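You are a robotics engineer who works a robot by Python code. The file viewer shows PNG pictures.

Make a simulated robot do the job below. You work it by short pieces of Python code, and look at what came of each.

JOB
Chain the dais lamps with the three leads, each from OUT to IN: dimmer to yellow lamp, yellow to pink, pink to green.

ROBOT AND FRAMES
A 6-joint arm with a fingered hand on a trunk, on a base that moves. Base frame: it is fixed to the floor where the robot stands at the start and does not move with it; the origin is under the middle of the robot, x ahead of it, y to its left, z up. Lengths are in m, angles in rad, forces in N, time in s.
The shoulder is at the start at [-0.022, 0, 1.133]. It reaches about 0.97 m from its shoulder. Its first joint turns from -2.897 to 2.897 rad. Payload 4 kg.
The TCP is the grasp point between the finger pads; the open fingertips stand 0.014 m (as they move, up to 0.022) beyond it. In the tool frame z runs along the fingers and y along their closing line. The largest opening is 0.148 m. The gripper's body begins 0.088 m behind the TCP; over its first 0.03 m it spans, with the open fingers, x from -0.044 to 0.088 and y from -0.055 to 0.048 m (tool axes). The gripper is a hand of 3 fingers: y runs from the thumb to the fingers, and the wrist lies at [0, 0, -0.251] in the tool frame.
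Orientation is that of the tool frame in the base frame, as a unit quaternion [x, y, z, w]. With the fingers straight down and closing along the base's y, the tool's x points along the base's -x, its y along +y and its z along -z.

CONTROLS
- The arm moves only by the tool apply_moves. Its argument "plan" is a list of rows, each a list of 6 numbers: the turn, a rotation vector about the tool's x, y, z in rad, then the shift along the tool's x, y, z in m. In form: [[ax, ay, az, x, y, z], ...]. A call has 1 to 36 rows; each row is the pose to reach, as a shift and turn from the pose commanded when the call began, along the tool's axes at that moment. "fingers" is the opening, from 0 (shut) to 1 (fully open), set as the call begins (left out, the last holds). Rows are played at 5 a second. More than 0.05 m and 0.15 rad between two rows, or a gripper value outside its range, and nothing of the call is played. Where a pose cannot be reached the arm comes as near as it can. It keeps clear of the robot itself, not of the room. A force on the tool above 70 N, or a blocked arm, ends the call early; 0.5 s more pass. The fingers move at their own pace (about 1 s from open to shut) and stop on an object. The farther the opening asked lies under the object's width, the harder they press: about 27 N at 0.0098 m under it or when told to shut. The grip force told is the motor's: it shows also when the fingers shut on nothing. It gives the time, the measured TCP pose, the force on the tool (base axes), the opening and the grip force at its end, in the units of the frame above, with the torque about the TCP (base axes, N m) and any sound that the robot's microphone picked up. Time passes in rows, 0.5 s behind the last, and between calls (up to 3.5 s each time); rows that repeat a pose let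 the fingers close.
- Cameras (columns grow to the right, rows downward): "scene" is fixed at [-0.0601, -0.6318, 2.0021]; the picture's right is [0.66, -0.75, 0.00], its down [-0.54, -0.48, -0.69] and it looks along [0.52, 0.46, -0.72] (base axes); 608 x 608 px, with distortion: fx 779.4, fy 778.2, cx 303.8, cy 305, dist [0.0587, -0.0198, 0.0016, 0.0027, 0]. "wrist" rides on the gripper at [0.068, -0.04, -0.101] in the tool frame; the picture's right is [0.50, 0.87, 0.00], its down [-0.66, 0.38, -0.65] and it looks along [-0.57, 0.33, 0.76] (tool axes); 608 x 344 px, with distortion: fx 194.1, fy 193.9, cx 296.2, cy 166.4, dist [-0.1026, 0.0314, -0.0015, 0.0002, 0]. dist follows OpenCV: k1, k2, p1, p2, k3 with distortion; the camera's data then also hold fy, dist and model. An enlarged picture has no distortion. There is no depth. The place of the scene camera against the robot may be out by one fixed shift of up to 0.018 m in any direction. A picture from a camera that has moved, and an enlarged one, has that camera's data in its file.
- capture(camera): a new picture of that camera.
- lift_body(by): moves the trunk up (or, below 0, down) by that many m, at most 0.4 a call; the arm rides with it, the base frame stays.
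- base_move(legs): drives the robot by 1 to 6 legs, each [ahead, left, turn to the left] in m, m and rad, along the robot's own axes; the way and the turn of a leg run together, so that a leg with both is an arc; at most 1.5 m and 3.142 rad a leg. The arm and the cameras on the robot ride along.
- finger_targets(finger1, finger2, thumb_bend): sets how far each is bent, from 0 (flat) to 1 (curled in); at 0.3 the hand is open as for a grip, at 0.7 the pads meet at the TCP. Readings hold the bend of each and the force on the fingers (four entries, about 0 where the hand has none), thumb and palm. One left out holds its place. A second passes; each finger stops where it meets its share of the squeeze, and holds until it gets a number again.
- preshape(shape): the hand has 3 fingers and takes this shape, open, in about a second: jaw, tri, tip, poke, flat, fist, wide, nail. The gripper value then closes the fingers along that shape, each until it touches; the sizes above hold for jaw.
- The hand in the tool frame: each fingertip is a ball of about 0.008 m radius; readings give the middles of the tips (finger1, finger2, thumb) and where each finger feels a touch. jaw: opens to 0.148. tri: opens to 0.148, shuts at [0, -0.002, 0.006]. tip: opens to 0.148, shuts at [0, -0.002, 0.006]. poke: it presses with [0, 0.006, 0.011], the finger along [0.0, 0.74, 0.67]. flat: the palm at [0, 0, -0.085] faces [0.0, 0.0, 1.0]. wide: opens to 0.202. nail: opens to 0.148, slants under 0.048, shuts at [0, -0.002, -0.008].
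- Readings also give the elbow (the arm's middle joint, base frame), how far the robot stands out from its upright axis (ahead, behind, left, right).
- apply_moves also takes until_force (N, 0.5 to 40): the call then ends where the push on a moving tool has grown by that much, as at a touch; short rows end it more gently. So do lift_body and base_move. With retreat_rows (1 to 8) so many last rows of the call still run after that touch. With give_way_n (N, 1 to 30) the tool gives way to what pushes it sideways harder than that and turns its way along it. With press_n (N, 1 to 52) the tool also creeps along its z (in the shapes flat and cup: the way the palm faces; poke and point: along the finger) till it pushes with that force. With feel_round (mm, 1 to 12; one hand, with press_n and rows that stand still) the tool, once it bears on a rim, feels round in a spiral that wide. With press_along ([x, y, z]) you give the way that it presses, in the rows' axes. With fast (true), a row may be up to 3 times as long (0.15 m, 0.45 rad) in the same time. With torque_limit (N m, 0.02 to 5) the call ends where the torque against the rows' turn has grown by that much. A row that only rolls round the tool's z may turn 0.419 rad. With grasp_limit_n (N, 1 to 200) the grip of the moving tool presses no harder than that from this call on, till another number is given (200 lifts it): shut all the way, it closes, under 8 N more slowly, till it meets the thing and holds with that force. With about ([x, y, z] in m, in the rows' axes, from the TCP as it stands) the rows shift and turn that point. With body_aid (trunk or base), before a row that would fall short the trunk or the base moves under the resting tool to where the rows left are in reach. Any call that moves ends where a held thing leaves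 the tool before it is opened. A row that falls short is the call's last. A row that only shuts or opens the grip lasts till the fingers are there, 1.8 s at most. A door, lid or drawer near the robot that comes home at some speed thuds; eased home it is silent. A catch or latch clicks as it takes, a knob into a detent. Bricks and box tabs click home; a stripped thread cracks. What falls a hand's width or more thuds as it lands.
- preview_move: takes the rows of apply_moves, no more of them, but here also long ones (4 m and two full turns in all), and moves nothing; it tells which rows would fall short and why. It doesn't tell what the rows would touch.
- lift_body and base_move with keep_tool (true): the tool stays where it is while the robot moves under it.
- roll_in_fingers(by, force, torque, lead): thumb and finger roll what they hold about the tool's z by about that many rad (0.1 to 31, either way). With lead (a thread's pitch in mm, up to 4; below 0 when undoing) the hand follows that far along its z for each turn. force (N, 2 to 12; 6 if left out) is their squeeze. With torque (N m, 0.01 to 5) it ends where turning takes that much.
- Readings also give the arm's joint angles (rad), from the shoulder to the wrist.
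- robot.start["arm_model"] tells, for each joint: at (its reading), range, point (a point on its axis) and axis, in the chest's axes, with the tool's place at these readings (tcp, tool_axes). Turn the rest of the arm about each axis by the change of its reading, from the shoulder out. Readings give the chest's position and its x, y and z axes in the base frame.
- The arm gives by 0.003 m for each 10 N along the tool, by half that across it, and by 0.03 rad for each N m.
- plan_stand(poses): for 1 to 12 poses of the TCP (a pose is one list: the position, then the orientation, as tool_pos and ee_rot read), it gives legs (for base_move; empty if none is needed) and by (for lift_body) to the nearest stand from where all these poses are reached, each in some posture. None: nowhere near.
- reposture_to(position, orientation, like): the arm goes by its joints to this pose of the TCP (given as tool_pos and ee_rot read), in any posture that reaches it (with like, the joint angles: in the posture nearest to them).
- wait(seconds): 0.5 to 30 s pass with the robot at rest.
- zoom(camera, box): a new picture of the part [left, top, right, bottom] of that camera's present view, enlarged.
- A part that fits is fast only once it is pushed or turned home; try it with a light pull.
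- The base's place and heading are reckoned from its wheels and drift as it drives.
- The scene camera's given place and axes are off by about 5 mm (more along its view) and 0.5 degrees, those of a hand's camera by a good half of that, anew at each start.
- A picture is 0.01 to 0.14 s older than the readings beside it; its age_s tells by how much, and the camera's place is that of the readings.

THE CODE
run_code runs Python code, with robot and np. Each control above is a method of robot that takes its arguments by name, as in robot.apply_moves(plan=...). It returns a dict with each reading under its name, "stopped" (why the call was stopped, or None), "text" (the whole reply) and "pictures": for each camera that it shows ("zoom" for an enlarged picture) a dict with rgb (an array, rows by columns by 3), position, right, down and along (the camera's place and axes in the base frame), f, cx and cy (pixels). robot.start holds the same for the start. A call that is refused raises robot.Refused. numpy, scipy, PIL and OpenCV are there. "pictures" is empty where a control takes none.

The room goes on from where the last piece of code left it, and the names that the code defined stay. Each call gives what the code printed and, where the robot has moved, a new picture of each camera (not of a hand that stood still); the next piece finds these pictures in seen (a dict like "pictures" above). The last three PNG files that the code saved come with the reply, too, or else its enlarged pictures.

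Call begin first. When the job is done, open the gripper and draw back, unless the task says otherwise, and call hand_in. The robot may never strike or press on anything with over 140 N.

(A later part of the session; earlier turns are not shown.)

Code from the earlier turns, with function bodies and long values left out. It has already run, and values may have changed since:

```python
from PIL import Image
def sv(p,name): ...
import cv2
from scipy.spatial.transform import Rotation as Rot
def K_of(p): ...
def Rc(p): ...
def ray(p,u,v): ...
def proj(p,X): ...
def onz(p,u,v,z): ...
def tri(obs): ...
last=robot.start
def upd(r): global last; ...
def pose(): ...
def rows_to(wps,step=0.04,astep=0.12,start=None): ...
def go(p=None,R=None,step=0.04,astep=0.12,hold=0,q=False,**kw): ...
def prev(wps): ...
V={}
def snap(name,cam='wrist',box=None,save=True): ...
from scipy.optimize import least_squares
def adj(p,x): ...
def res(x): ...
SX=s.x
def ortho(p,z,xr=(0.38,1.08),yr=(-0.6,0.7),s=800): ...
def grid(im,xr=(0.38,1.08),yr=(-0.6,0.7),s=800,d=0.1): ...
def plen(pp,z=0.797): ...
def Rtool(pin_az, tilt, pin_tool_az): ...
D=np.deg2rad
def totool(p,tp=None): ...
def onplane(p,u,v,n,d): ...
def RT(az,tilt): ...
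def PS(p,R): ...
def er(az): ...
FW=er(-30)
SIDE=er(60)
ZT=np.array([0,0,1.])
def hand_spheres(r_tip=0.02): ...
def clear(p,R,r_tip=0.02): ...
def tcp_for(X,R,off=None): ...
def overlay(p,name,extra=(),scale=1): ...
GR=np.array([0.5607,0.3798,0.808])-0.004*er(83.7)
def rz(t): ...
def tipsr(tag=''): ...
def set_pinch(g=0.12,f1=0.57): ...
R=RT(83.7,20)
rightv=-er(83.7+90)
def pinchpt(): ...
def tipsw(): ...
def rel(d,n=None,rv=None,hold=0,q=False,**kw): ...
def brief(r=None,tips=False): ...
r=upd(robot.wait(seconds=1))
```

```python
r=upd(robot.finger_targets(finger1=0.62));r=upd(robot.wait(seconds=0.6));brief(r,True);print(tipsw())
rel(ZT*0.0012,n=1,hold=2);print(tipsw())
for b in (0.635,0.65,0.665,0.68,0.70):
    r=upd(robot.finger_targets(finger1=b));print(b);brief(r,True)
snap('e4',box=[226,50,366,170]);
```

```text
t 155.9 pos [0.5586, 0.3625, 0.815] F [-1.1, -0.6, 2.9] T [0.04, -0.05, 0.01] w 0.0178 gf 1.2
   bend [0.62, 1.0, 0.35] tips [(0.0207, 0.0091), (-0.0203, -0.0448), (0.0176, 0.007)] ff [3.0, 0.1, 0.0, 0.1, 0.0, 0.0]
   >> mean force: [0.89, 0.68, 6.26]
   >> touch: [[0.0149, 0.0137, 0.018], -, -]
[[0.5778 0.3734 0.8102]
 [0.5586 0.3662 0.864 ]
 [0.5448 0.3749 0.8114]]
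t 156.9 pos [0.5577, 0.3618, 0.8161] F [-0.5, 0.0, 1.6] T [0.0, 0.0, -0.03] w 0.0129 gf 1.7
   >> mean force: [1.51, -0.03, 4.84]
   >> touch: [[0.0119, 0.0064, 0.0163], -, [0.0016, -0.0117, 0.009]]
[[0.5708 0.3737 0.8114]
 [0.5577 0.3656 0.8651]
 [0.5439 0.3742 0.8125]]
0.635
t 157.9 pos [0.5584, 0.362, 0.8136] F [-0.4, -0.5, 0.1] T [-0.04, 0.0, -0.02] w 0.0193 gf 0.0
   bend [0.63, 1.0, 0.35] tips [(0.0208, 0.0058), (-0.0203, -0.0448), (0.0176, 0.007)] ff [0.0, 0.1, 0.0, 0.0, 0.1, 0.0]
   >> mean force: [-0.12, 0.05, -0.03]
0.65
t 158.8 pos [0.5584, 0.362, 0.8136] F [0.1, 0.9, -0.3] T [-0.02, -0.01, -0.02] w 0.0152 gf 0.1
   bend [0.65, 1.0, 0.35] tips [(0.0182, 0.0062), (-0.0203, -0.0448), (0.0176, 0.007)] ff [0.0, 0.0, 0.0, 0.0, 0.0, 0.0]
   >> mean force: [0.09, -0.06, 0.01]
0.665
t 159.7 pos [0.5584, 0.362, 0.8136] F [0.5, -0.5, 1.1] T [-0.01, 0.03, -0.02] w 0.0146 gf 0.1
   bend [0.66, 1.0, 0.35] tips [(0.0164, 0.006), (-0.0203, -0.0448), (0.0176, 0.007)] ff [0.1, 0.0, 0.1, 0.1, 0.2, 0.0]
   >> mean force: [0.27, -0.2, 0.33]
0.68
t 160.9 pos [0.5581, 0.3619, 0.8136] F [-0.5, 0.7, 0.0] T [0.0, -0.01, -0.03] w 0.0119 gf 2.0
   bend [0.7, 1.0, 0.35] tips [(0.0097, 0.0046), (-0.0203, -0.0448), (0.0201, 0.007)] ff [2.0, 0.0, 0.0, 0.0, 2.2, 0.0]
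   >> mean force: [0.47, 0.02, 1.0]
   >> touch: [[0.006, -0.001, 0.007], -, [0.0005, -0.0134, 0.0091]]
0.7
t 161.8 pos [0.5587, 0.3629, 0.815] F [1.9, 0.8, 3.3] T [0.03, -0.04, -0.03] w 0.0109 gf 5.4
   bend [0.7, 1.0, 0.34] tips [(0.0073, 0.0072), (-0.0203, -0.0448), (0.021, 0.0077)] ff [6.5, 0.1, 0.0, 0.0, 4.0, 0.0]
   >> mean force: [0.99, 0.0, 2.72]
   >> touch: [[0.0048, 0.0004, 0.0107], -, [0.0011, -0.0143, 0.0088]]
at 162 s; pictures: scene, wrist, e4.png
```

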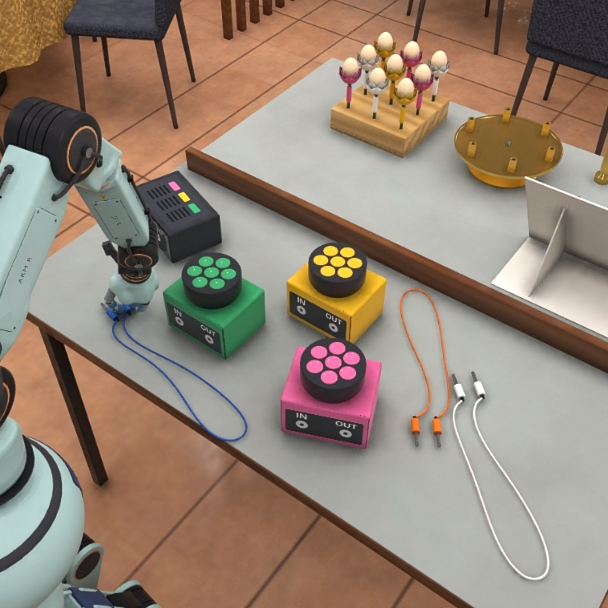

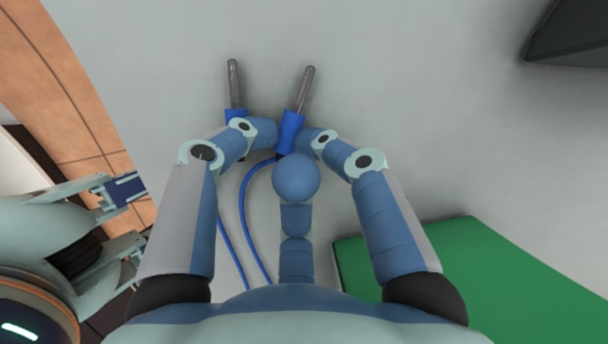

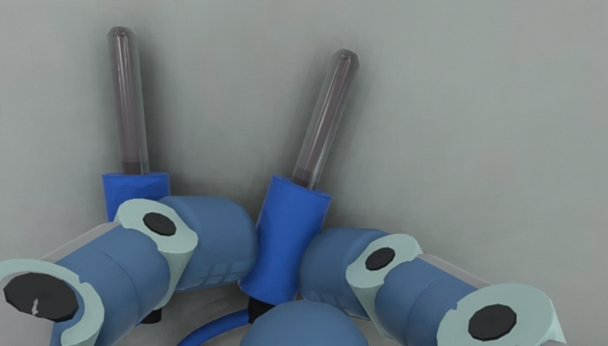

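```python
r=upd(robot.finger_targets(finger1=0.66));r=upd(robot.finger_targets(finger1=0.62))
rel(rightv*-0.002,n=1,q=True)
rel(ZT*0.05,n=5,hold=1);
def fsz(): 
    f=np.array(last['fingertips']);return [np.round([a@FW,a@SIDE,a[2]],4).tolist() for a in (f[0],f[2])]
for a,b in [(0.6,0.55),(0.62,0.57),(0.64,0.59),(0.655,0.61),(0.67,0.625),(0.62,0.57),(0.60,0.55),(0.655,0.61)]:
    robot.finger_targets(finger1=a,thumb_bend=b);upd(robot.wait(seconds=0.6));print(a,b,last['bend'],fsz())
robot.finger_targets(finger1=0.61,thumb_bend=0.56);upd(robot.wait(seconds=0.6));print(last['bend'],fsz())
snap('e5',box=[226,50,366,170]);
```

```text
t 165.5 pos [0.5555, 0.3622, 0.8634] F [0.6, -0.3, -0.1] T [-0.02, -0.02, 0.0] w 0.0234 gf 0.2
0.6 0.55 [0.6, 1.0, 0.56] [[0.0133, 0.0227, 0.0058], [0.0132, -0.0237, -0.0011]]
0.62 0.57 [0.62, 1.0, 0.57] [[0.0112, 0.0198, 0.006], [0.0128, -0.0217, -0.0017]]
0.64 0.59 [0.64, 1.0, 0.6] [[0.0102, 0.0159, 0.0059], [0.0097, -0.0176, -0.0011]]
0.655 0.61 [0.65, 1.0, 0.62] [[0.0096, 0.0144, 0.0057], [0.0087, -0.0151, -0.0013]]
0.67 0.625 [0.67, 1.0, 0.63] [[0.0076, 0.0119, 0.0069], [0.0085, -0.0133, -0.0013]]
0.62 0.57 [0.62, 1.0, 0.58] [[0.0114, 0.0193, 0.0059], [0.0122, -0.0218, -0.0002]]
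0.6 0.55 [0.6, 1.0, 0.57] [[0.0137, 0.0225, 0.0059], [0.0139, -0.0235, 0.0003]]
0.655 0.61 [0.65, 1.0, 0.62] [[0.0092, 0.0155, 0.0057], [0.0082, -0.015, -0.0009]]
[0.61, 1.0, 0.58] [[0.0119, 0.0207, 0.0062], [0.0124, -0.0217, 0.0003]]
at 179 s; pictures: scene, wrist, e5.png
```

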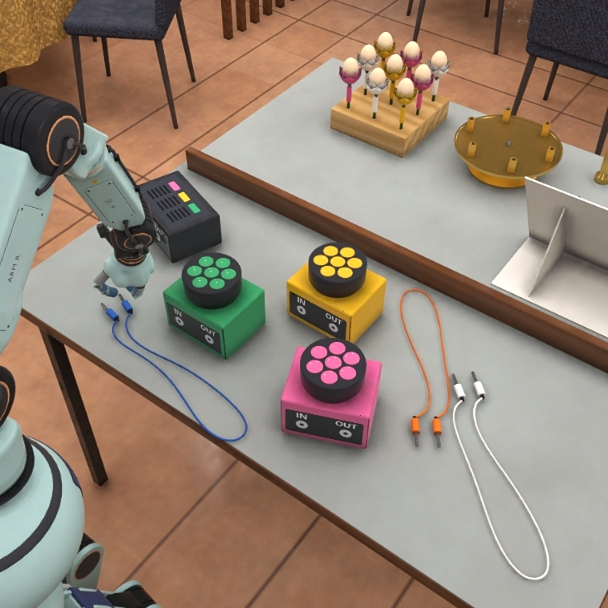

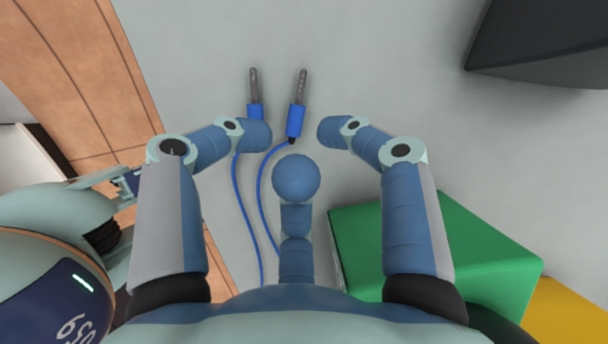

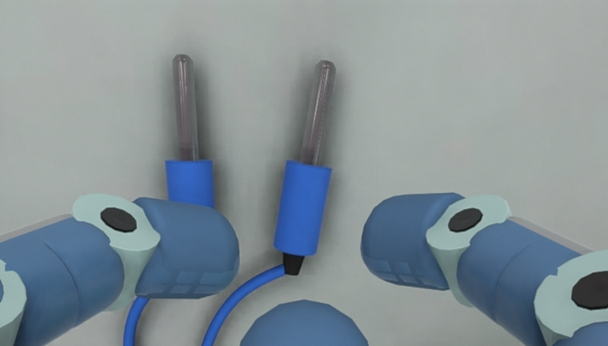

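```python
rel(ZT*0.08,q=True)
robot.finger_targets(finger1=0.45,thumb_bend=0.45);robot.finger_targets(finger2=0.45)
upd(robot.apply_moves(plan=[[0]*6]*4,fingers=0.5))
for b in (0.8,0.9,1.0):
    robot.finger_targets(thumb_bend=b);tipsr(b)
for b in (0.58,0.62,0.655):
    robot.finger_targets(finger1=b,finger2=b);tipsr(b)
```

```text
0.8 [0.5, 0.5, 0.84] [(0.0438, 0.0057), (0.0456, 0.0063), (-0.0114, -0.0114)] [0.0, 0.0, 0.0, 0.1, 0.1, 0.1] w 0.0288 gf 0.0
0.9 [0.5, 0.5, 0.93] [(0.0438, 0.0057), (0.0456, 0.0063), (-0.0213, -0.0278)] [0.0, 0.0, 0.1, 0.1, 0.0, 0.0] w 0.0366 gf 0.1
1.0 [0.5, 0.5, 1.0] [(0.0438, 0.0057), (0.0456, 0.0063), (-0.0271, -0.042)] [0.0, 0.1, 0.1, 0.1, 0.0, 0.1] w 0.0465 gf 0.0
0.58 [0.57, 0.57, 1.0] [(0.0323, 0.0062), (0.0329, 0.0063), (-0.0279, -0.0379)] [0.1, 0.0, 0.1, 0.0, 0.0, 0.0] w 0.0389 gf 0.1
0.62 [0.62, 0.62, 1.0] [(0.0234, 0.0058), (0.0233, 0.0054), (-0.0279, -0.0379)] [0.0, 0.0, 0.0, 0.0, 0.1, 0.0] w 0.036 gf 0.0
0.655 [0.65, 0.65, 1.0] [(0.0165, 0.0059), (0.0188, 0.0058), (-0.0279, -0.0379)] [0.0, 0.1, 0.0, 0.1, 0.1, 0.0] w 0.0358 gf 0.0
at 195 s; pictures: scene, wrist
```

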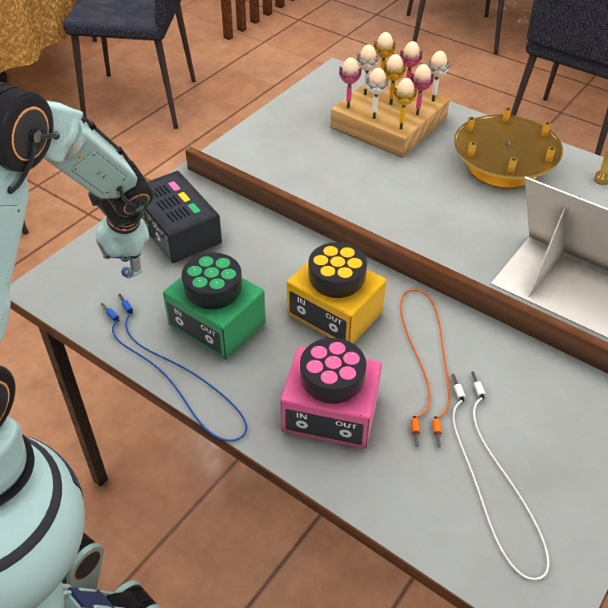

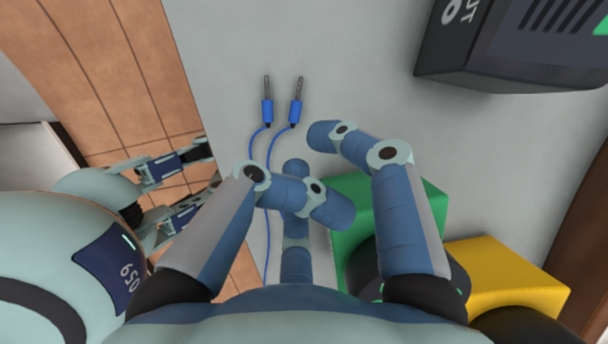

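```python
def RT(az,tilt,roll=0):
    return Rot.from_rotvec(er(az)*D(roll))*Rtool(D(az),D(tilt),D(90))
FW=np.array([0,1.,0]);SIDE=np.array([-1.,0,0])
PINCH=FW*0.0085+ZT*0.006
def hand_spheres(r_tip=0.018):
    S=[]
    for nm,az in(('f1',30),('f2',150)):
        dr=r_tip-0.018
        ch=[(0.036,-0.09,0.012),(0.049+dr*0.35,-0.042,0.0115),(0.032+dr*0.8,-0.013,0.0095),(r_tip,0.006,0.009)]
        for a,b in zip(ch,ch[1:]):
            for t in(0,.33,.66,1):
                r,z,q=np.array(a)*(1-t)+np.array(b)*t;S.append((nm,er(az)*r+ZT*z,q))
    for r,z,q in[(0.036,-0.09,0.012),(0.03,-0.06,0.012),(0.022,-0.04,0.012),(-0.008,-0.032,0.01),(-0.028,-0.038,0.009)]: S.append(('th',er(270)*r+ZT*z,q))
    S+=[('palm',ZT*-0.115,0.047),('palm',ZT*-0.16,0.04),('wrist',ZT*-0.2,0.045),('wrist',ZT*-0.25,0.055),('cam',np.array([0.073,-0.043,-0.108]),0.021)]
    return S
def zoomat(name,X,w=110,cam='wrist',save=True):
    if cam=='wrist':
        p=robot.capture(camera='wrist')['pictures']['wrist'];W,H=608,344;h=w*344/608
    else:
        p=adj(robot.capture(camera='scene')['pictures']['scene'],SX);W,H=608,608;h=w
    u,v=proj(p,X);u=np.clip(u,w/2,W-w/2);v=np.clip(v,h/2,H-h/2)
    return snap(name,cam,[round(u-w/2),round(v-h/2),round(u+w/2),round(v+h/2)],save)
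robot.finger_targets(finger1=0.3,finger2=0.3)
LP=np.array([0.5212,0.3842,0.807]);CAL=[]
def camlook(az_cam,dist,X,camtilt=0):
    # hand vertical, camera azimuth az_cam, target seen between thumb and finger 1
    R=Rtool(D(az_cam),D(camtilt),D(-30));return np.array(X)-R.apply(er(-30)*0.03+ZT*dist),R
for i,(az,dist,ct) in enumerate([(84,0.10,10),(130,0.09,0),(180,0.10,0),(230,0.07,0),(204,0.13,-15)]):
    p,R=camlook(az,dist,LP,ct);print(clear(p,R,0.08));go(p,R,hold=4,q=True);CAL.append(zoomat('cal%d'%i,LP+[0.02,0,0],w=140,save=False))
im=np.vstack([np.hstack([CAL[0]['rgb'][:340],CAL[1]['rgb'][:340]]),np.hstack([CAL[2]['rgb'][:340],CAL[3]['rgb'][:340]]),np.hstack([CAL[4]['rgb'][:340],CAL[4]['rgb'][:340]*0])]);Image.fromarray(im.astype(np.uint8)).save('cal.png')
```

```text
{}
{'green': (0.0105, 'f2')}
{}
{}
{}
at 208 s; pictures: scene, wrist, cal.png
```

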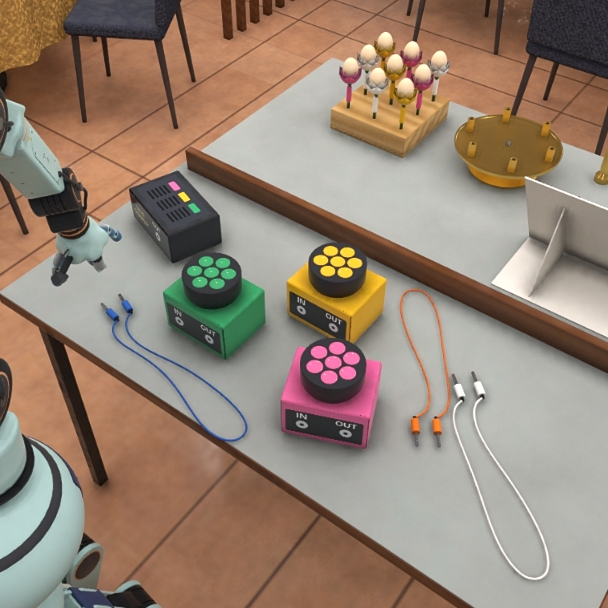

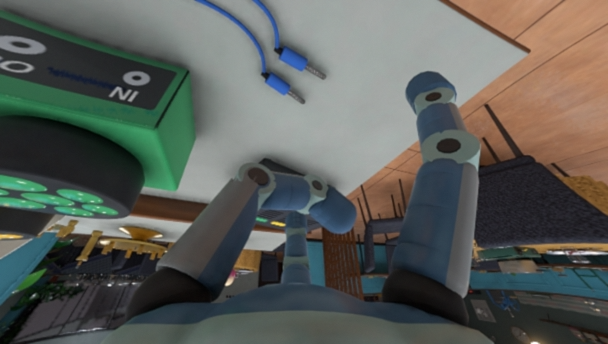

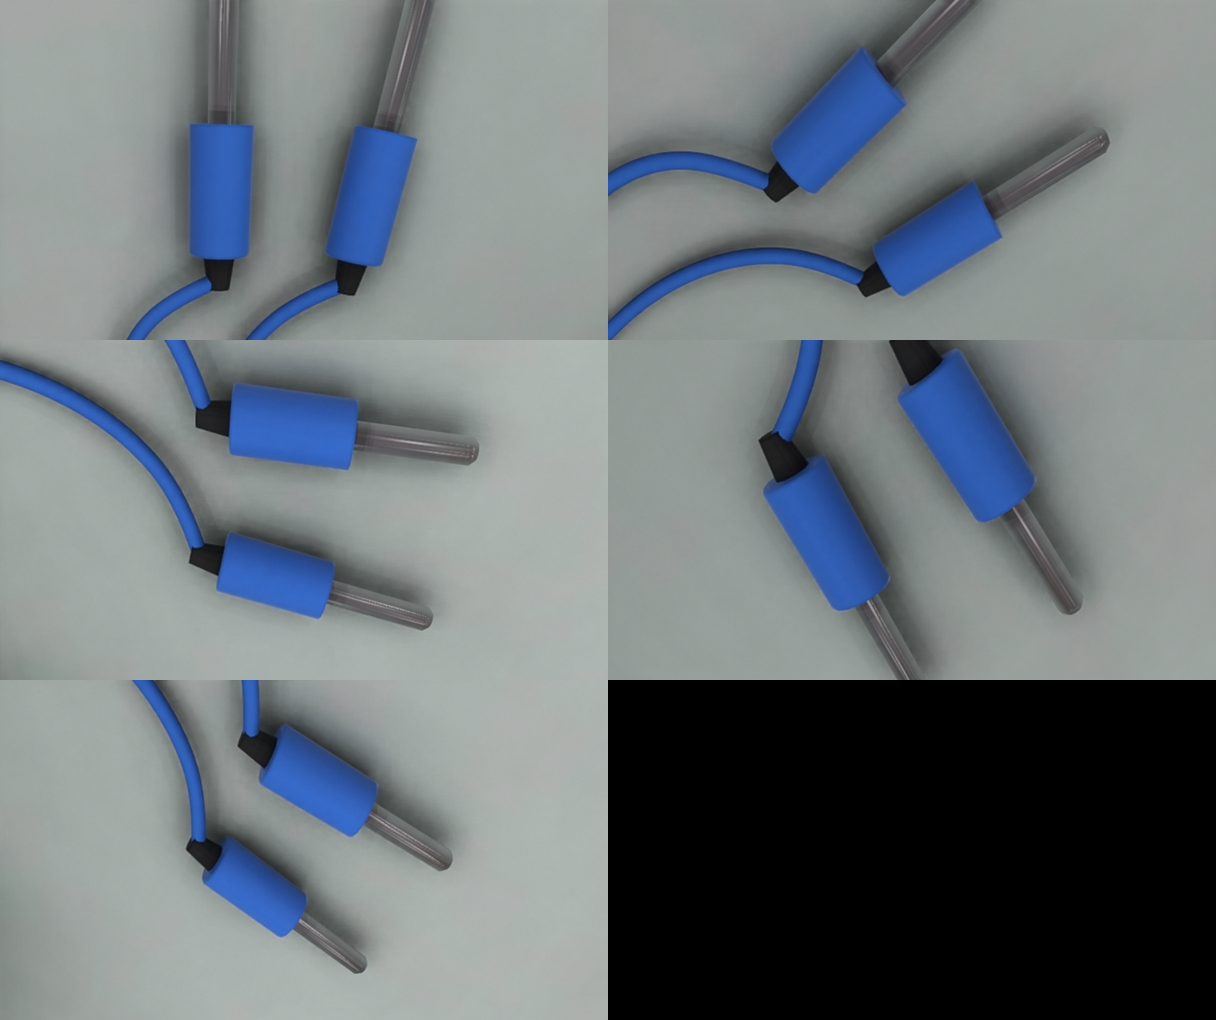

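```python
def colmask(p,col):
    im=np.asarray(p['rgb']).astype(float);r,g,b=im[...,0],im[...,1],im[...,2]
    if col=='blue': return ((b-r)>55)&((b-g)>38)
    if col=='orange': return ((r-b)>70)&((r-g)>40)
def blobs(p,col,k=21):
    m=colmask(p,col).astype(np.uint8);mo=cv2.morphologyEx(m,cv2.MORPH_OPEN,cv2.getStructuringElement(cv2.MORPH_ELLIPSE,(k,k)))
    m2=cv2.dilate(mo,np.ones((7,7),np.uint8))&m
    n,l,st,c=cv2.connectedComponentsWithStats(m2);return [(c[i],np.argwhere(l==i)[:,::-1].astype(float)) for i in range(1,n) if st[i,4]>400]
DIRS=np.array([[np.cos(a),np.sin(a)] for a in np.linspace(0,2*np.pi,24,endpoint=False)])
def cylpts(c,d,rad,L):
    d=d/np.linalg.norm(d);a=np.cross(d,[0.3,0.2,1]);a/=np.linalg.norm(a);b=np.cross(d,a);t=np.linspace(0,2*np.pi,48,endpoint=False)
    ring=rad*(np.outer(np.cos(t),a)+np.outer(np.sin(t),b));return np.r_[c+d*L/2+ring,c-d*L/2+ring]
def wadj(p,x):
    q=dict(p);M=Rc(p).T;q['position']=np.array(p['position'])+M@x[:3];M2=M@Rot.from_rotvec(x[3:6]).as_matrix()
    q['right'],q['down'],q['along']=M2.T;return q
init=[np.array([0.5212,0.3842,0.807,D(83.7)]),np.array([0.555,0.378,0.807,D(72)])]
obs=[]
for p in CAL:
    bl=blobs(p,'blue')
    for j,x in enumerate(init):
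        uv=proj(p,x[:3]);c,px=min(bl,key=lambda b:np.linalg.norm(b[0]-uv));obs.append((p,j,(px@DIRS.T).max(0)+0.5));print(j,np.round(c-uv,1),end=' ')
def res(x):
    out=[]
    for p,j,s in obs:
        q=x[8+4*j:12+4*j];uv=proj(wadj(p,x[:6]),cylpts(q[:3],er(np.rad2deg(q[3])),x[6],x[7]));out+=list(((uv@DIRS.T).max(0)-s)/8)
    return np.r_[out,x[:3]/0.003,x[3:6]/0.005,(x[10]-0.8-x[6])/0.001,(x[14]-0.8-x[6])/0.001]
s=least_squares(res,np.r_[np.zeros(6),0.007,0.028,init[0],init[1]],x_scale=0.001);print();print(s.x,np.sqrt(np.mean(s.fun[:240]**2))*8)
print(np.round(s.fun[:240].reshape(10,24)@DIRS/12*8,1))
WX=s.x[:6].copy()
```

```text
0 [ 1.9 -0.5] 1 [ 9.9 -7.8] 0 [-8.5  2.6] 1 [1.5 3.8] 0 [-13.4  -6.9] 1 [-6.4  1.9] 0 [-18.1 -16.6] 1 [-20.6  -2.8] 0 [-14.3 -12. ] 1 [-11.3  -2.5] 
[ 0.0009 -0.      0.0024 -0.0046  0.0003  0.0003  0.0071  0.0276  0.5223  0.3818  0.8068  1.4497  0.5577  0.3769  0.8071  1.2882] 1.1510257789702176
[[-0.6 -0. ]
 [ 0.3  0.1]
 [ 0.4 -0.9]
 [ 0.5 -1. ]
 [-2.   1.1]
 [-1.5  1.1]
 [ 0.7 -1.1]
 [ 0.6 -1.3]
 [ 0.8  1.7]
 [ 0.9  1.2]]
at 208 s; pictures: none, as the robot has not moved
```

```python
def snap(name,cam='wrist',box=None,save=True):
    if box is None: p=robot.capture(camera=cam)['pictures'][cam]
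    else: p=robot.zoom(camera=cam,box=[int(b) for b in box])['pictures']['zoom']
    p=wadj(p,WX) if cam=='wrist' else adj(p,SX)
    p['tool']=pose();V[name]=p
    if save: sv(p,name+'.png')
    return p
def zoomat(name,X,w=110,cam='wrist',save=True):
    p=snap('_',cam,save=False)
    W,H,h=(608,344,w*344/608) if cam=='wrist' else (608,608,w)
    u,v=proj(p,X);u=np.clip(u,w/2,W-w/2);v=np.clip(v,h/2,H-h/2)
    return snap(name,cam,[round(u-w/2),round(v-h/2),round(u+w/2),round(v+h/2)],save)
def rtip(): return max(0.018,float(np.hypot(*last['fingertips'][0][:2])),float(np.hypot(*last['fingertips'][1][:2])))
def pathclear(p,R,p0=None,R0=None):
    if p0 is None: p0,R0=pose()
    rv=(R0.inv()*R).as_rotvec();worst=(1,None)
    for t in np.linspace(0,1,13)[1:]:
        for k,v in clear(p0+(np.array(p)-p0)*t,R0*Rot.from_rotvec(rv*t),rtip()).items():
            if v[0]<worst[0]: worst=(v[0],k,v[1],round(t,2))
    return worst
def sgo(p,R,margin=0.012,**kw):
    w=pathclear(p,R)
    if w[0]<margin: raise Exception('too near %s'%(w,))
    rows=rows_to([(p,R)],0.1,0.3);pv=robot.preview_move(plan=rows)['text']
    if not pv.startswith('every row'): raise Exception(pv)
    kw.setdefault('q',True);return go(p,R,**kw)
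def sheet(ps,name,cols=2):
    ims=[np.asarray(p['rgb']).astype(np.uint8) for p in ps];h=max(i.shape[0] for i in ims);w=max(i.shape[1] for i in ims)
    rows=-(-len(ims)//cols);out=np.zeros((rows*h,cols*w,3),np.uint8)
    for i,im in enumerate(ims): out[(i//cols)*h:(i//cols)*h+im.shape[0],(i%cols)*w:(i%cols)*w+im.shape[1]]=im
    Image.fromarray(out).save(name)
DIM=np.array([0.7232,0.4641,0.841]);DAZ=-14.3
def viewpose(X,look_az,dist,hand_back=0,lat=0):
    # camera behind the hand, looking along look_az; target placed on the ray through pixel near (296,95)
    R=Rtool(D(look_az),D(hand_back),D(150))
    cam=np.array([0.068,-0.04,-0.101]);rd=np.array([-0.57,0.33,0.76])-0.3*np.array([-0.66,0.38,-0.65]);rd/=np.linalg.norm(rd)
    return np.array(X)-R.apply(cam+rd*dist),R
robot.finger_targets(finger1=0.45,finger2=0.45);upd(robot.wait(seconds=0.5))
for az,dist,hb in [(-14,0.2,30),(15,0.2,30),(-40,0.2,25)]:
    p,R=viewpose(DIM,az,dist,hb);print(p,clear(p,R,0.055),robot.preview_move(plan=rows_to([(p,R)],0.1,0.3))['text'][:150])
```

```text
[0.6811 0.475  0.9098] {'dimmer': (0.0361, 'f2')} every row is in reach
fingertips at the last pose, as now bent (base frame): [[0.672, 0.526, 0.89], [0.73, 0.463, 0.932], [0.68, 0.501, 0.949]]
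[0.6811 0.4533 0.9098] {'dimmer': (0.0361, 'f2')} every row is in reach
fingertips at the last pose, as now bent (base frame): [[0.648, 0.494, 0.89], [0.73, 0.467, 0.932], [0.667, 0.475, 0.949]]
[0.6949 0.4884 0.9134] {'dimmer': (0.0282, 'f1')} every row is in reach
fingertips at the last pose, as now bent (base frame): [[0.707, 0.539, 0.895], [0.735, 0.455, 0.931], [0.707, 0.51, 0.953]]
at 210 s; pictures: scene, wrist
```

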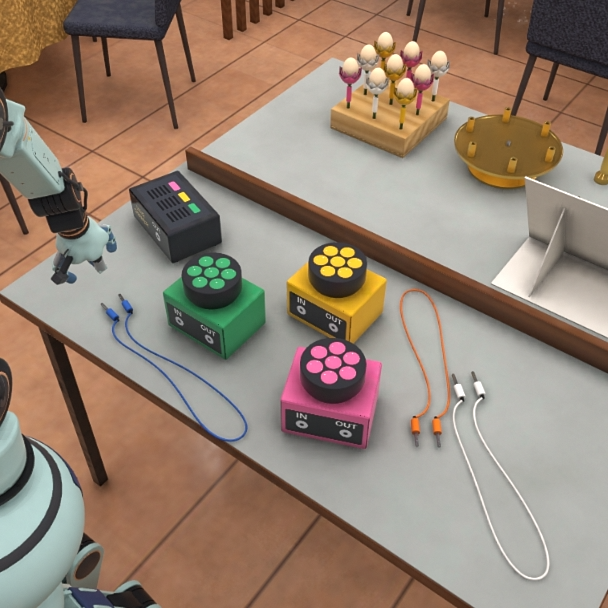

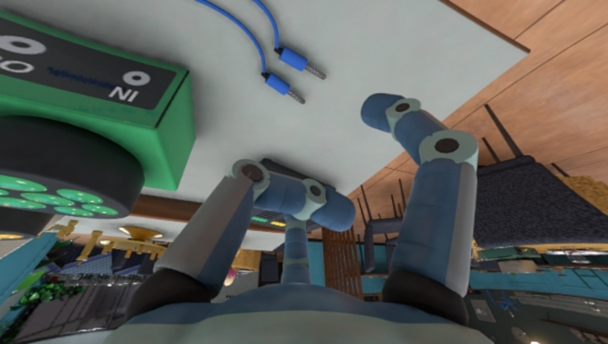

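```python
DV=[]
for i,(az,dist,hb) in enumerate([(15,0.21,30),(-14,0.21,30),(-45,0.22,25)]):
    p,R=viewpose(DIM,az,dist,hb);sgo(p,R,hold=4);DV.append(zoomat('dv%d'%i,DIM,w=102,save=False))
sheet(DV,'dv.png')
```

```text
at 216 s; pictures: scene, wrist, dv.png
```

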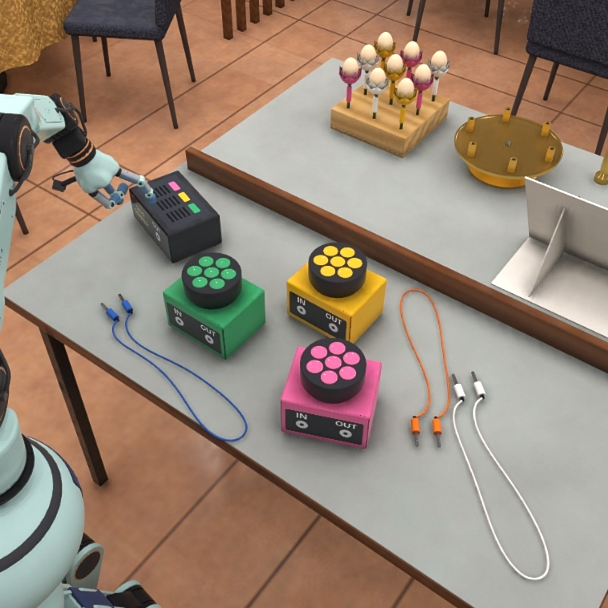

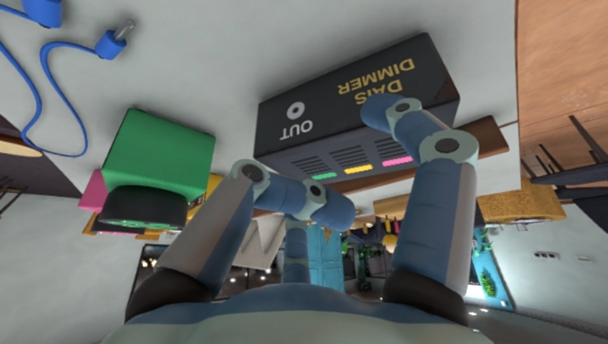

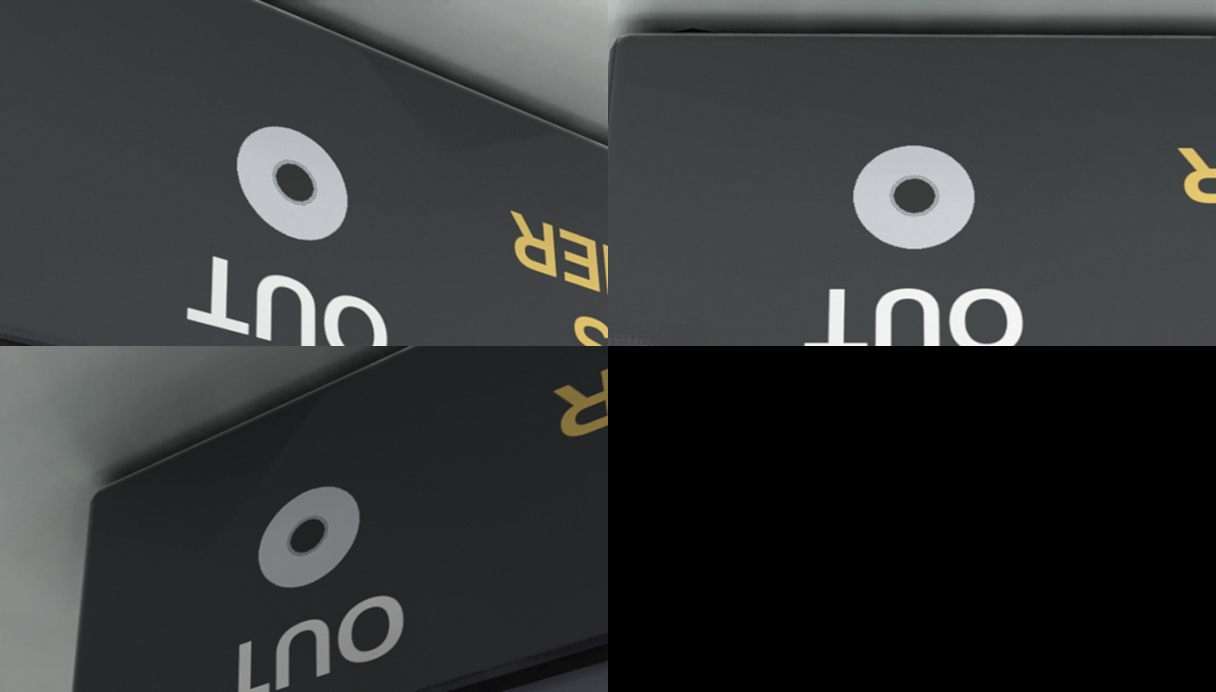

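```python
def ringcontour(p,X,rad=0.0105):
    g=np.asarray(p['rgb']).astype(float).mean(2);uv=proj(p,X);rp=p['f']*rad/np.linalg.norm(X-p['position'])
    yy,xx=np.mgrid[:g.shape[0],:g.shape[1]];near=np.hypot(xx-uv[0],yy-uv[1])<rp*1.6
    lo,hi=np.percentile(g[near],[20,92]);m=(g>(lo+hi)/2).astype(np.uint8)
    cs,h=cv2.findContours(m,cv2.RETR_CCOMP,cv2.CHAIN_APPROX_NONE)
    best=None
    for c,hh in zip(cs,h[0]):
        if hh[3]>=0 or hh[2]<0 or len(c)<40: continue
        c=c[:,0].astype(float);d=np.linalg.norm(c.mean(0)-uv)
        if best is None or d<best[0]: best=(d,c)
    return best[1]
def fitring(views,X0,az0,rad=None):
    cs=[ringcontour(p,X0)[::3] for p in views];rs=[(p['position'],np.array([ray(p,*c)[1] for c in C])) for p,C in zip(views,cs)]
    def res(x):
        n=er(x[3]);out=[]
        for o,r in rs:
            Y=o+r*(((x[:3]-o)@n)/(r@n))[:,None];out+=list((np.linalg.norm(Y-x[:3],axis=1)-(rad or x[4]))*1000)
        return np.array(out)
    s=least_squares(res,np.r_[X0,az0,0.0105],x_scale=[.001,.001,.001,1,.001],loss='soft_l1',f_scale=0.3)
    print('ring',s.x,'rms mm',np.sqrt(np.mean(s.fun**2)).round(3));return s.x[:3],s.x[3]
DIM,DAZ=fitring(DV,DIM,DAZ)
a=onz(DV[1],40,35,0.803);b=onz(DV[1],600,36,0.803);print('edge az',np.rad2deg(np.arctan2(*(b-a)[1::-1]))-90,a,b)
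a=onz(DV[0],270,2,0.803);b=onz(DV[0],605,147,0.803);print('edge az',np.rad2deg(np.arctan2(*(b-a)[1::-1]))-90)
```

```text
ring [  0.7245   0.4634   0.8433 -15.272    0.011 ] rms mm 0.754
edge az -14.533352469287692 [0.7166 0.4119 0.803 ] [0.7443 0.5189 0.803 ]
edge az -15.403926675802495
at 216 s; pictures: none, as the robot has not moved
```

```python
DAZ=-14.8
sgo([0.56,0.40,0.95],RT(74,20))
robot.finger_targets(finger1=0.63,finger2=0.63);tipsr()
RP=np.array([0.5577,0.3769,0.807]);AZ=73.8;R=RT(AZ,20);rightv=-er(AZ+90)
G=RP-er(AZ)*0.004+rightv*0.001
print(clear(tcp_for(G+ZT*0.004,R),R,0.022))
sgo(tcp_for(G+ZT*0.024,R),R,step=0.02,hold=3,margin=0.01);print(G,pinchpt if 0 else (tipsw()[0]+tipsw()[1])/2)
zoomat('g1',RP,w=140);zoomat('g2',RP,w=102,cam='scene');
```

```text
[0.63, 0.63, 1.0] [(0.0221, 0.006), (0.0218, 0.0055), (-0.0277, -0.038)] [0.0, 0.1, 0.0, 0.0, 0.0, 0.0] w 0.0364 gf 0.0
{'table': (0.0029, 'f2'), 'green': (0.0168, 'palm')}
[0.5575 0.3728 0.807 ] [0.5577 0.375  0.8299]
at 222 s; pictures: scene, wrist, g1.png, g2.png
```

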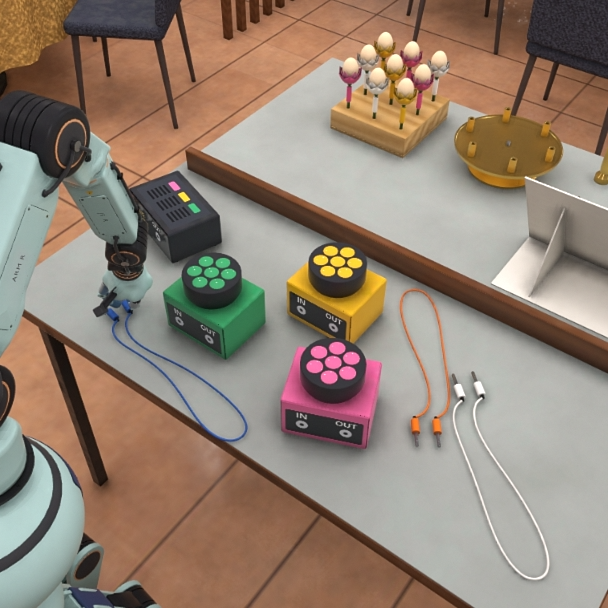

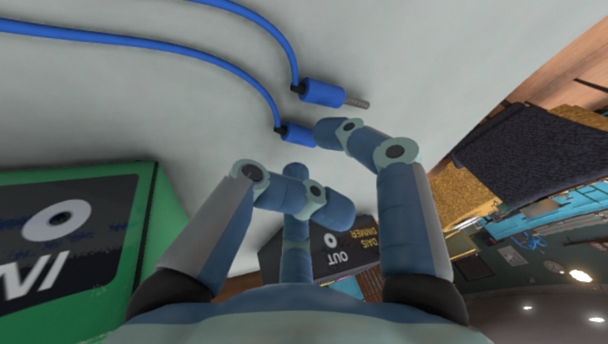

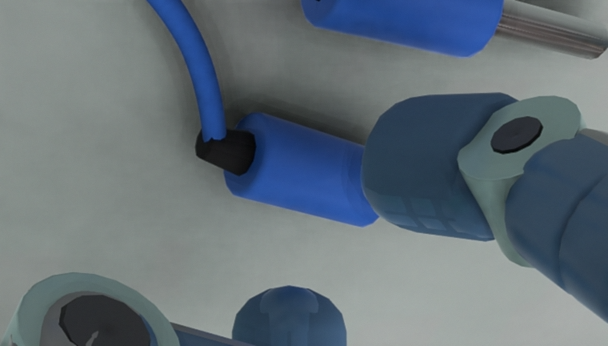

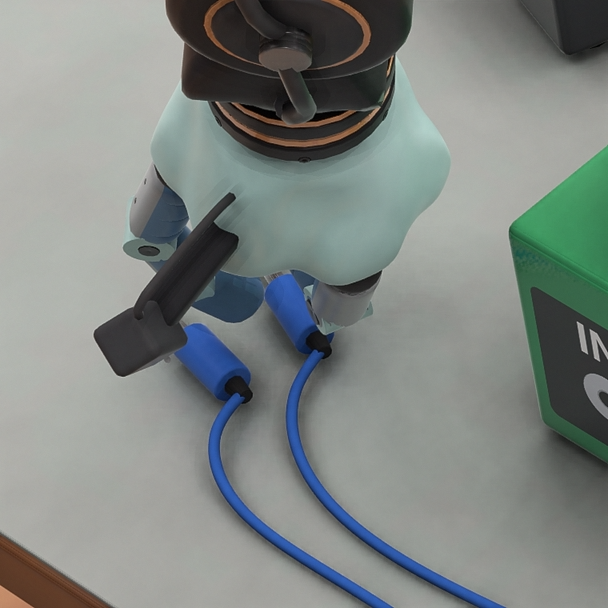

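```python
def mid(): t=tipsw();return (t[0]+t[1])/2
r=rel(ZT*-0.012,n=4,hold=2,q=True);print(mid())
r=rel(ZT*-0.012,n=12,until_force=2.0);brief(r,True);print(tipsw())
r=rel(ZT*0.001,n=1,hold=2);print(tipsw(),G)
zoomat('g1',RP,w=140);
```

```text
[0.5583 0.3752 0.8203]
t 226.6 pos [0.5541, 0.3636, 0.8144] F [0.0, 0.7, 0.7] T [0.04, 0.03, -0.02] w 0.0362 gf 0.2
   >> touch: [[0.0181, 0.0062, 0.015], -, -]
   >> stopped in row 12: the force on the tool changed by as much as was asked; the commanded pose now lies on the row's line, as far along as the tool got
t 226.6 pos [0.5541, 0.3636, 0.8144] F [0.0, 0.7, 0.7] T [0.04, 0.03, -0.02] w 0.0362 gf 0.2
   bend [0.63, 0.63, 1.0] tips [(0.0213, 0.0064), (0.0208, 0.0052), (-0.0277, -0.038)] ff [1.0, 0.0, 0.0, 0.0, 0.0, 0.0]
   >> touch: [[0.0181, 0.0062, 0.015], -, -]
   >> stopped in row 12: the force on the tool changed by as much as was asked; the commanded pose now lies on the row's line, as far along as the tool got
[[0.5401 0.3808 0.8121]
 [0.5745 0.3698 0.8132]
 [0.5587 0.3758 0.8596]]
t 227.4 pos [0.5533, 0.3646, 0.8128] F [-0.2, 0.7, 0.1] T [-0.01, -0.01, 0.01] w 0.0359 gf 0.1
   >> mean force: [-0.2, -0.53, -0.1]
[[0.5393 0.3818 0.8105]
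 [0.5737 0.3708 0.8116]
 [0.5579 0.3768 0.858 ]] [0.5575 0.3728 0.807 ]
at 227 s; pictures: scene, wrist, g1.png
```

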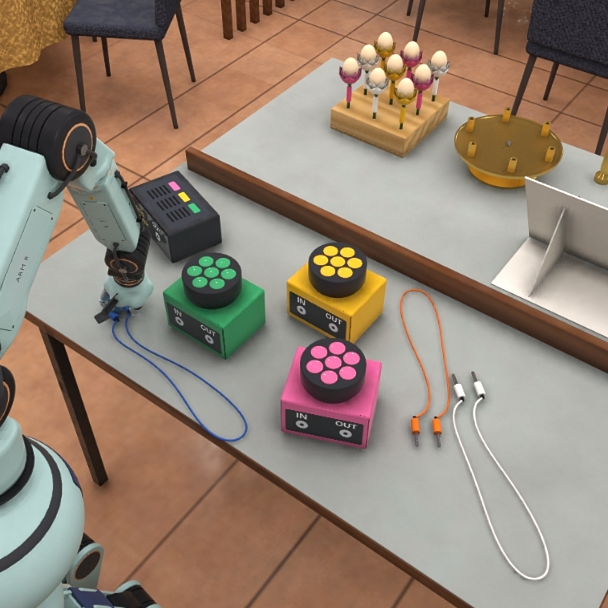

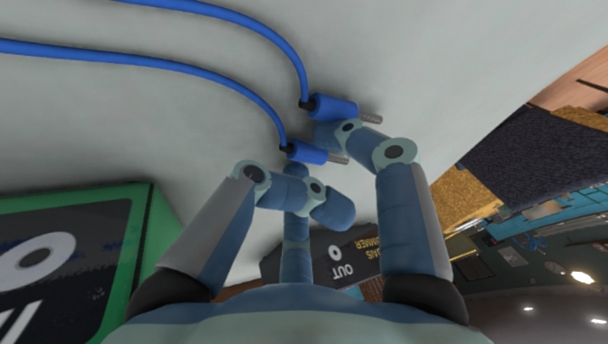

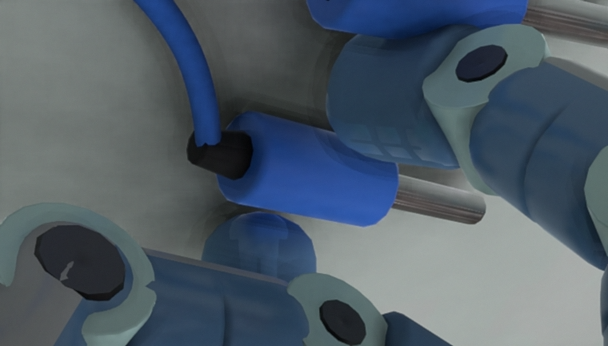

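```python
for b in (0.65,0.665,0.68,0.70,0.73):
    r=upd(robot.finger_targets(finger1=b,finger2=b));print(b);brief(r,True)
zoomat('g1',RP,w=140);
```

```text
0.65
t 228.2 pos [0.5533, 0.3646, 0.8129] F [0.3, -0.7, 0.3] T [0.0, 0.03, -0.02] w 0.0356 gf 0.0
   bend [0.65, 0.65, 1.0] tips [(0.0182, 0.0064), (0.0179, 0.0059), (-0.0277, -0.038)] ff [0.0, 0.0, 0.1, 0.0, 0.0, 0.0]
   >> mean force: [0.24, -0.13, -0.08]
0.665
t 229.5 pos [0.5532, 0.3646, 0.813] F [0.6, 0.9, 0.7] T [0.01, 0.02, -0.02] w 0.0355 gf 2.1
   bend [0.66, 0.66, 1.0] tips [(0.0152, 0.0066), (0.0154, 0.0055), (-0.0277, -0.038)] ff [2.6, 2.3, 0.0, 0.0, 0.0, 0.0]
   >> mean force: [0.14, -0.05, 0.61]
   >> touch: [[0.0083, 0.0054, 0.0083], [-0.0072, 0.007, 0.007], -]
0.68
t 230.5 pos [0.5534, 0.3648, 0.8153] F [0.2, 2.5, 5.3] T [0.09, 0.01, 0.0] w 0.0379 gf 10.7
   bend [0.66, 0.66, 1.0] tips [(0.0134, 0.0079), (0.0146, 0.0087), (-0.0277, -0.038)] ff [11.2, 9.8, 0.1, 0.0, 0.1, 0.1]
   >> mean force: [0.06, -0.04, 5.54]
   >> touch: [[0.0077, 0.0054, 0.0111], [-0.0082, 0.0053, 0.0089], -]
0.7
t 231.6 pos [0.5533, 0.3641, 0.8167] F [-1.3, 2.0, 6.7] T [0.03, -0.08, 0.01] w 0.0376 gf 13.1
   bend [0.67, 0.66, 1.0] tips [(0.0134, 0.0079), (0.0145, 0.0088), (-0.0277, -0.038)] ff [11.4, 15.6, 0.1, 0.1, 0.1, 0.1]
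   >> mean force: [0.31, 1.19, 7.0]
   >> touch: [[0.0071, 0.0048, 0.0088], [-0.0086, 0.0035, 0.0108], -]
0.73
t 232.4 pos [0.5532, 0.3648, 0.8163] F [0.0, 2.2, 4.0] T [0.03, -0.06, 0.02] w 0.0372 gf 8.6
   bend [0.67, 0.66, 1.0] tips [(0.0124, 0.0071), (0.0139, 0.0089), (-0.0277, -0.038)] ff [7.6, 9.4, 0.0, 0.1, 0.0, 0.0]
   >> mean force: [0.19, 1.54, 5.49]
   >> touch: [[0.0071, 0.0045, 0.0084], [-0.0086, 0.0031, 0.0098], -]
at 232 s; pictures: scene, wrist, g1.png
```

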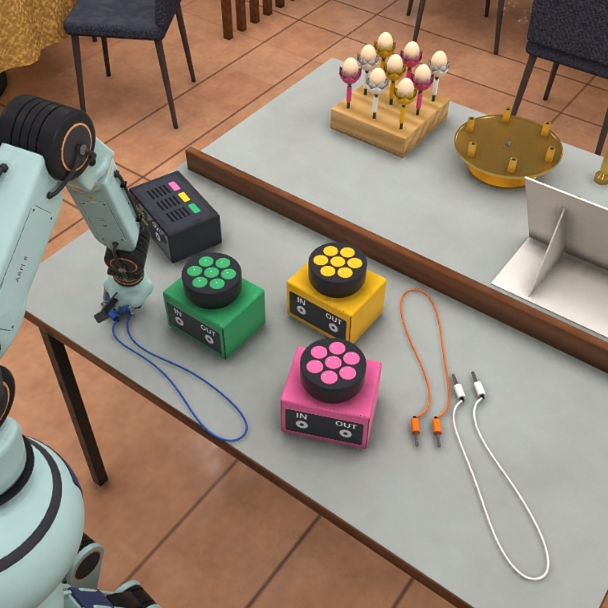

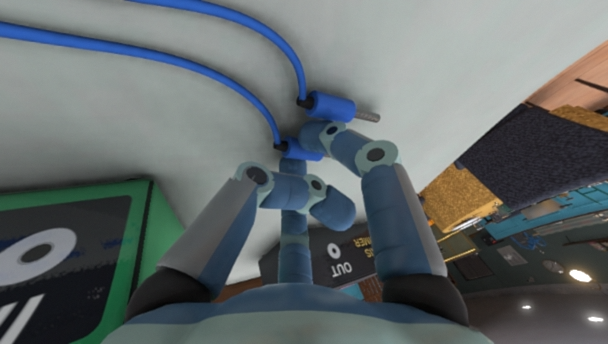

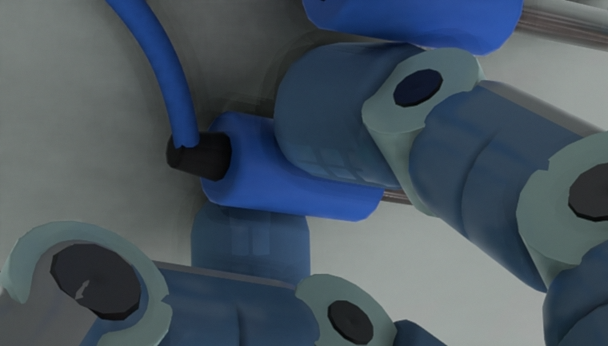

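```python
r=rel(ZT*0.012,n=6,hold=2);brief(r,True)
r=rel(ZT*0.04,n=5,hold=2);brief(r,True)
zoomat('g1',mid(),w=140);zoomat('g2',mid(),w=102,cam='scene');
```

```text
t 234.2 pos [0.5537, 0.3633, 0.8254] F [-0.1, -0.2, -0.1] T [-0.03, -0.02, -0.02] w 0.0375 gf 5.6
   >> mean force: [0.14, -0.16, -0.07]
   >> touch: [[0.0064, 0.002, 0.0075], [-0.0085, 0.0017, 0.0076], -]
t 234.2 pos [0.5537, 0.3633, 0.8254] F [-0.1, -0.2, -0.1] T [-0.03, -0.02, -0.02] w 0.0375 gf 5.6
   bend [0.68, 0.67, 1.0] tips [(0.0129, 0.0059), (0.0144, 0.0064), (-0.0277, -0.038)] ff [6.3, 6.4, 0.0, 0.0, 0.0, 0.0]
   >> mean force: [0.14, -0.16, -0.07]
   >> touch: [[0.0064, 0.002, 0.0075], [-0.0085, 0.0017, 0.0076], -]
t 235.1 pos [0.5561, 0.3628, 0.8382] F [0.1, 0.0, -0.3] T [0.04, -0.01, 0.05] w 0.036 gf 0.2
   >> stopped in row 3: the held thing left the tool; the commanded pose is now the measured one
t 235.1 pos [0.5561, 0.3628, 0.8382] F [0.1, 0.0, -0.3] T [0.04, -0.01, 0.05] w 0.036 gf 0.2
   bend [0.72, 0.71, 1.0] tips [(0.005, 0.0029), (0.007, 0.0037), (-0.0284, -0.0403)] ff [0.0, 0.1, 0.0, 0.0, 0.0, 0.0]
   >> stopped in row 3: the held thing left the tool; the commanded pose is now the measured one
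at 235 s; pictures: scene, wrist, g1.png, g2.png
```

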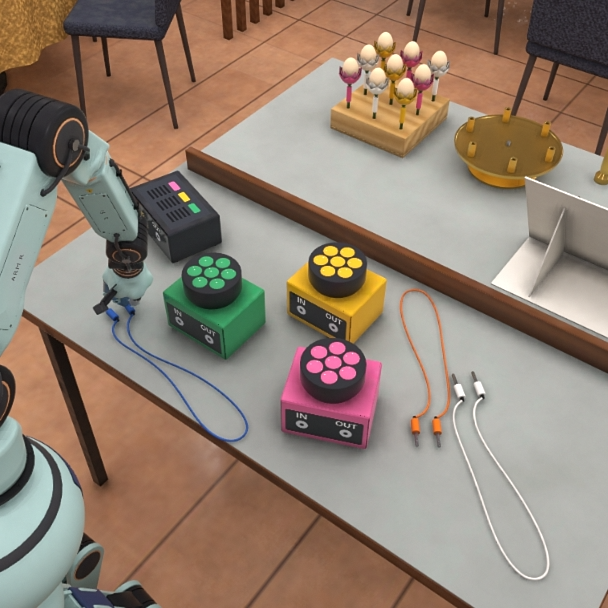

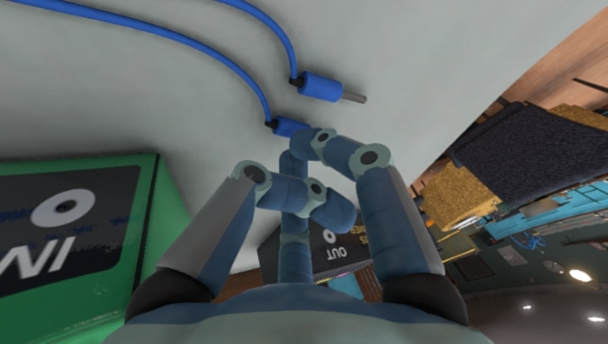

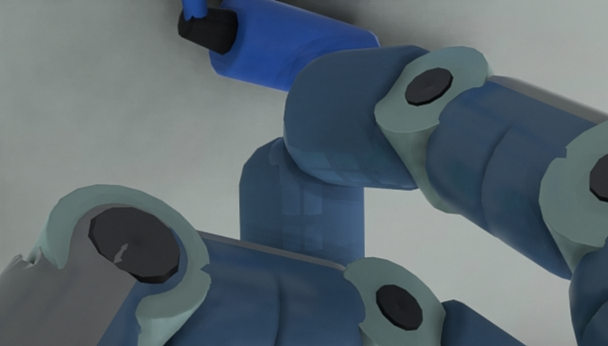

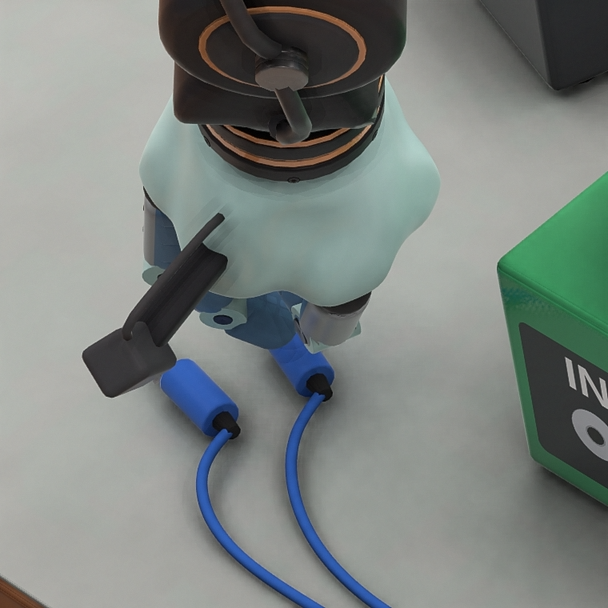

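```python
PR,PL=0.007,0.0275
def fitplug(views,X0,az0,col='blue',z=0.807):
    obs=[]
    for p in views:
        uv=proj(p,X0);c,px=min(blobs(p,col),key=lambda b:np.linalg.norm(b[0]-uv));obs.append((p,(px@DIRS.T).max(0)+0.5))
    def res(x):
        return np.concatenate([(proj(p,cylpts(np.r_[x[:2],z],er(x[2]),PR,PL))@DIRS.T).max(0)-s for p,s in obs])
    s=least_squares(res,np.r_[X0[:2],az0],x_scale=[.001,.001,1]);print('plug',s.x,'rms px',np.sqrt(np.mean(s.fun**2)).round(2));return np.r_[s.x[:2],z],s.x[2]
rel(ZT*0.025,q=True);robot.finger_targets(finger1=0.56,finger2=0.56);rel([0,0,0],hold=2,q=True)
p=zoomat('g1',RP,w=140)
RP,AZ=fitplug([p],RP,AZ);LP,LAZ=fitplug([p],LP,83)
```

```text
plug [ 0.5574  0.3719 74.3899] rms px 1.17
plug [ 0.5249  0.3846 93.879 ] rms px 13.57
at 238 s; pictures: scene, wrist, g1.png
```

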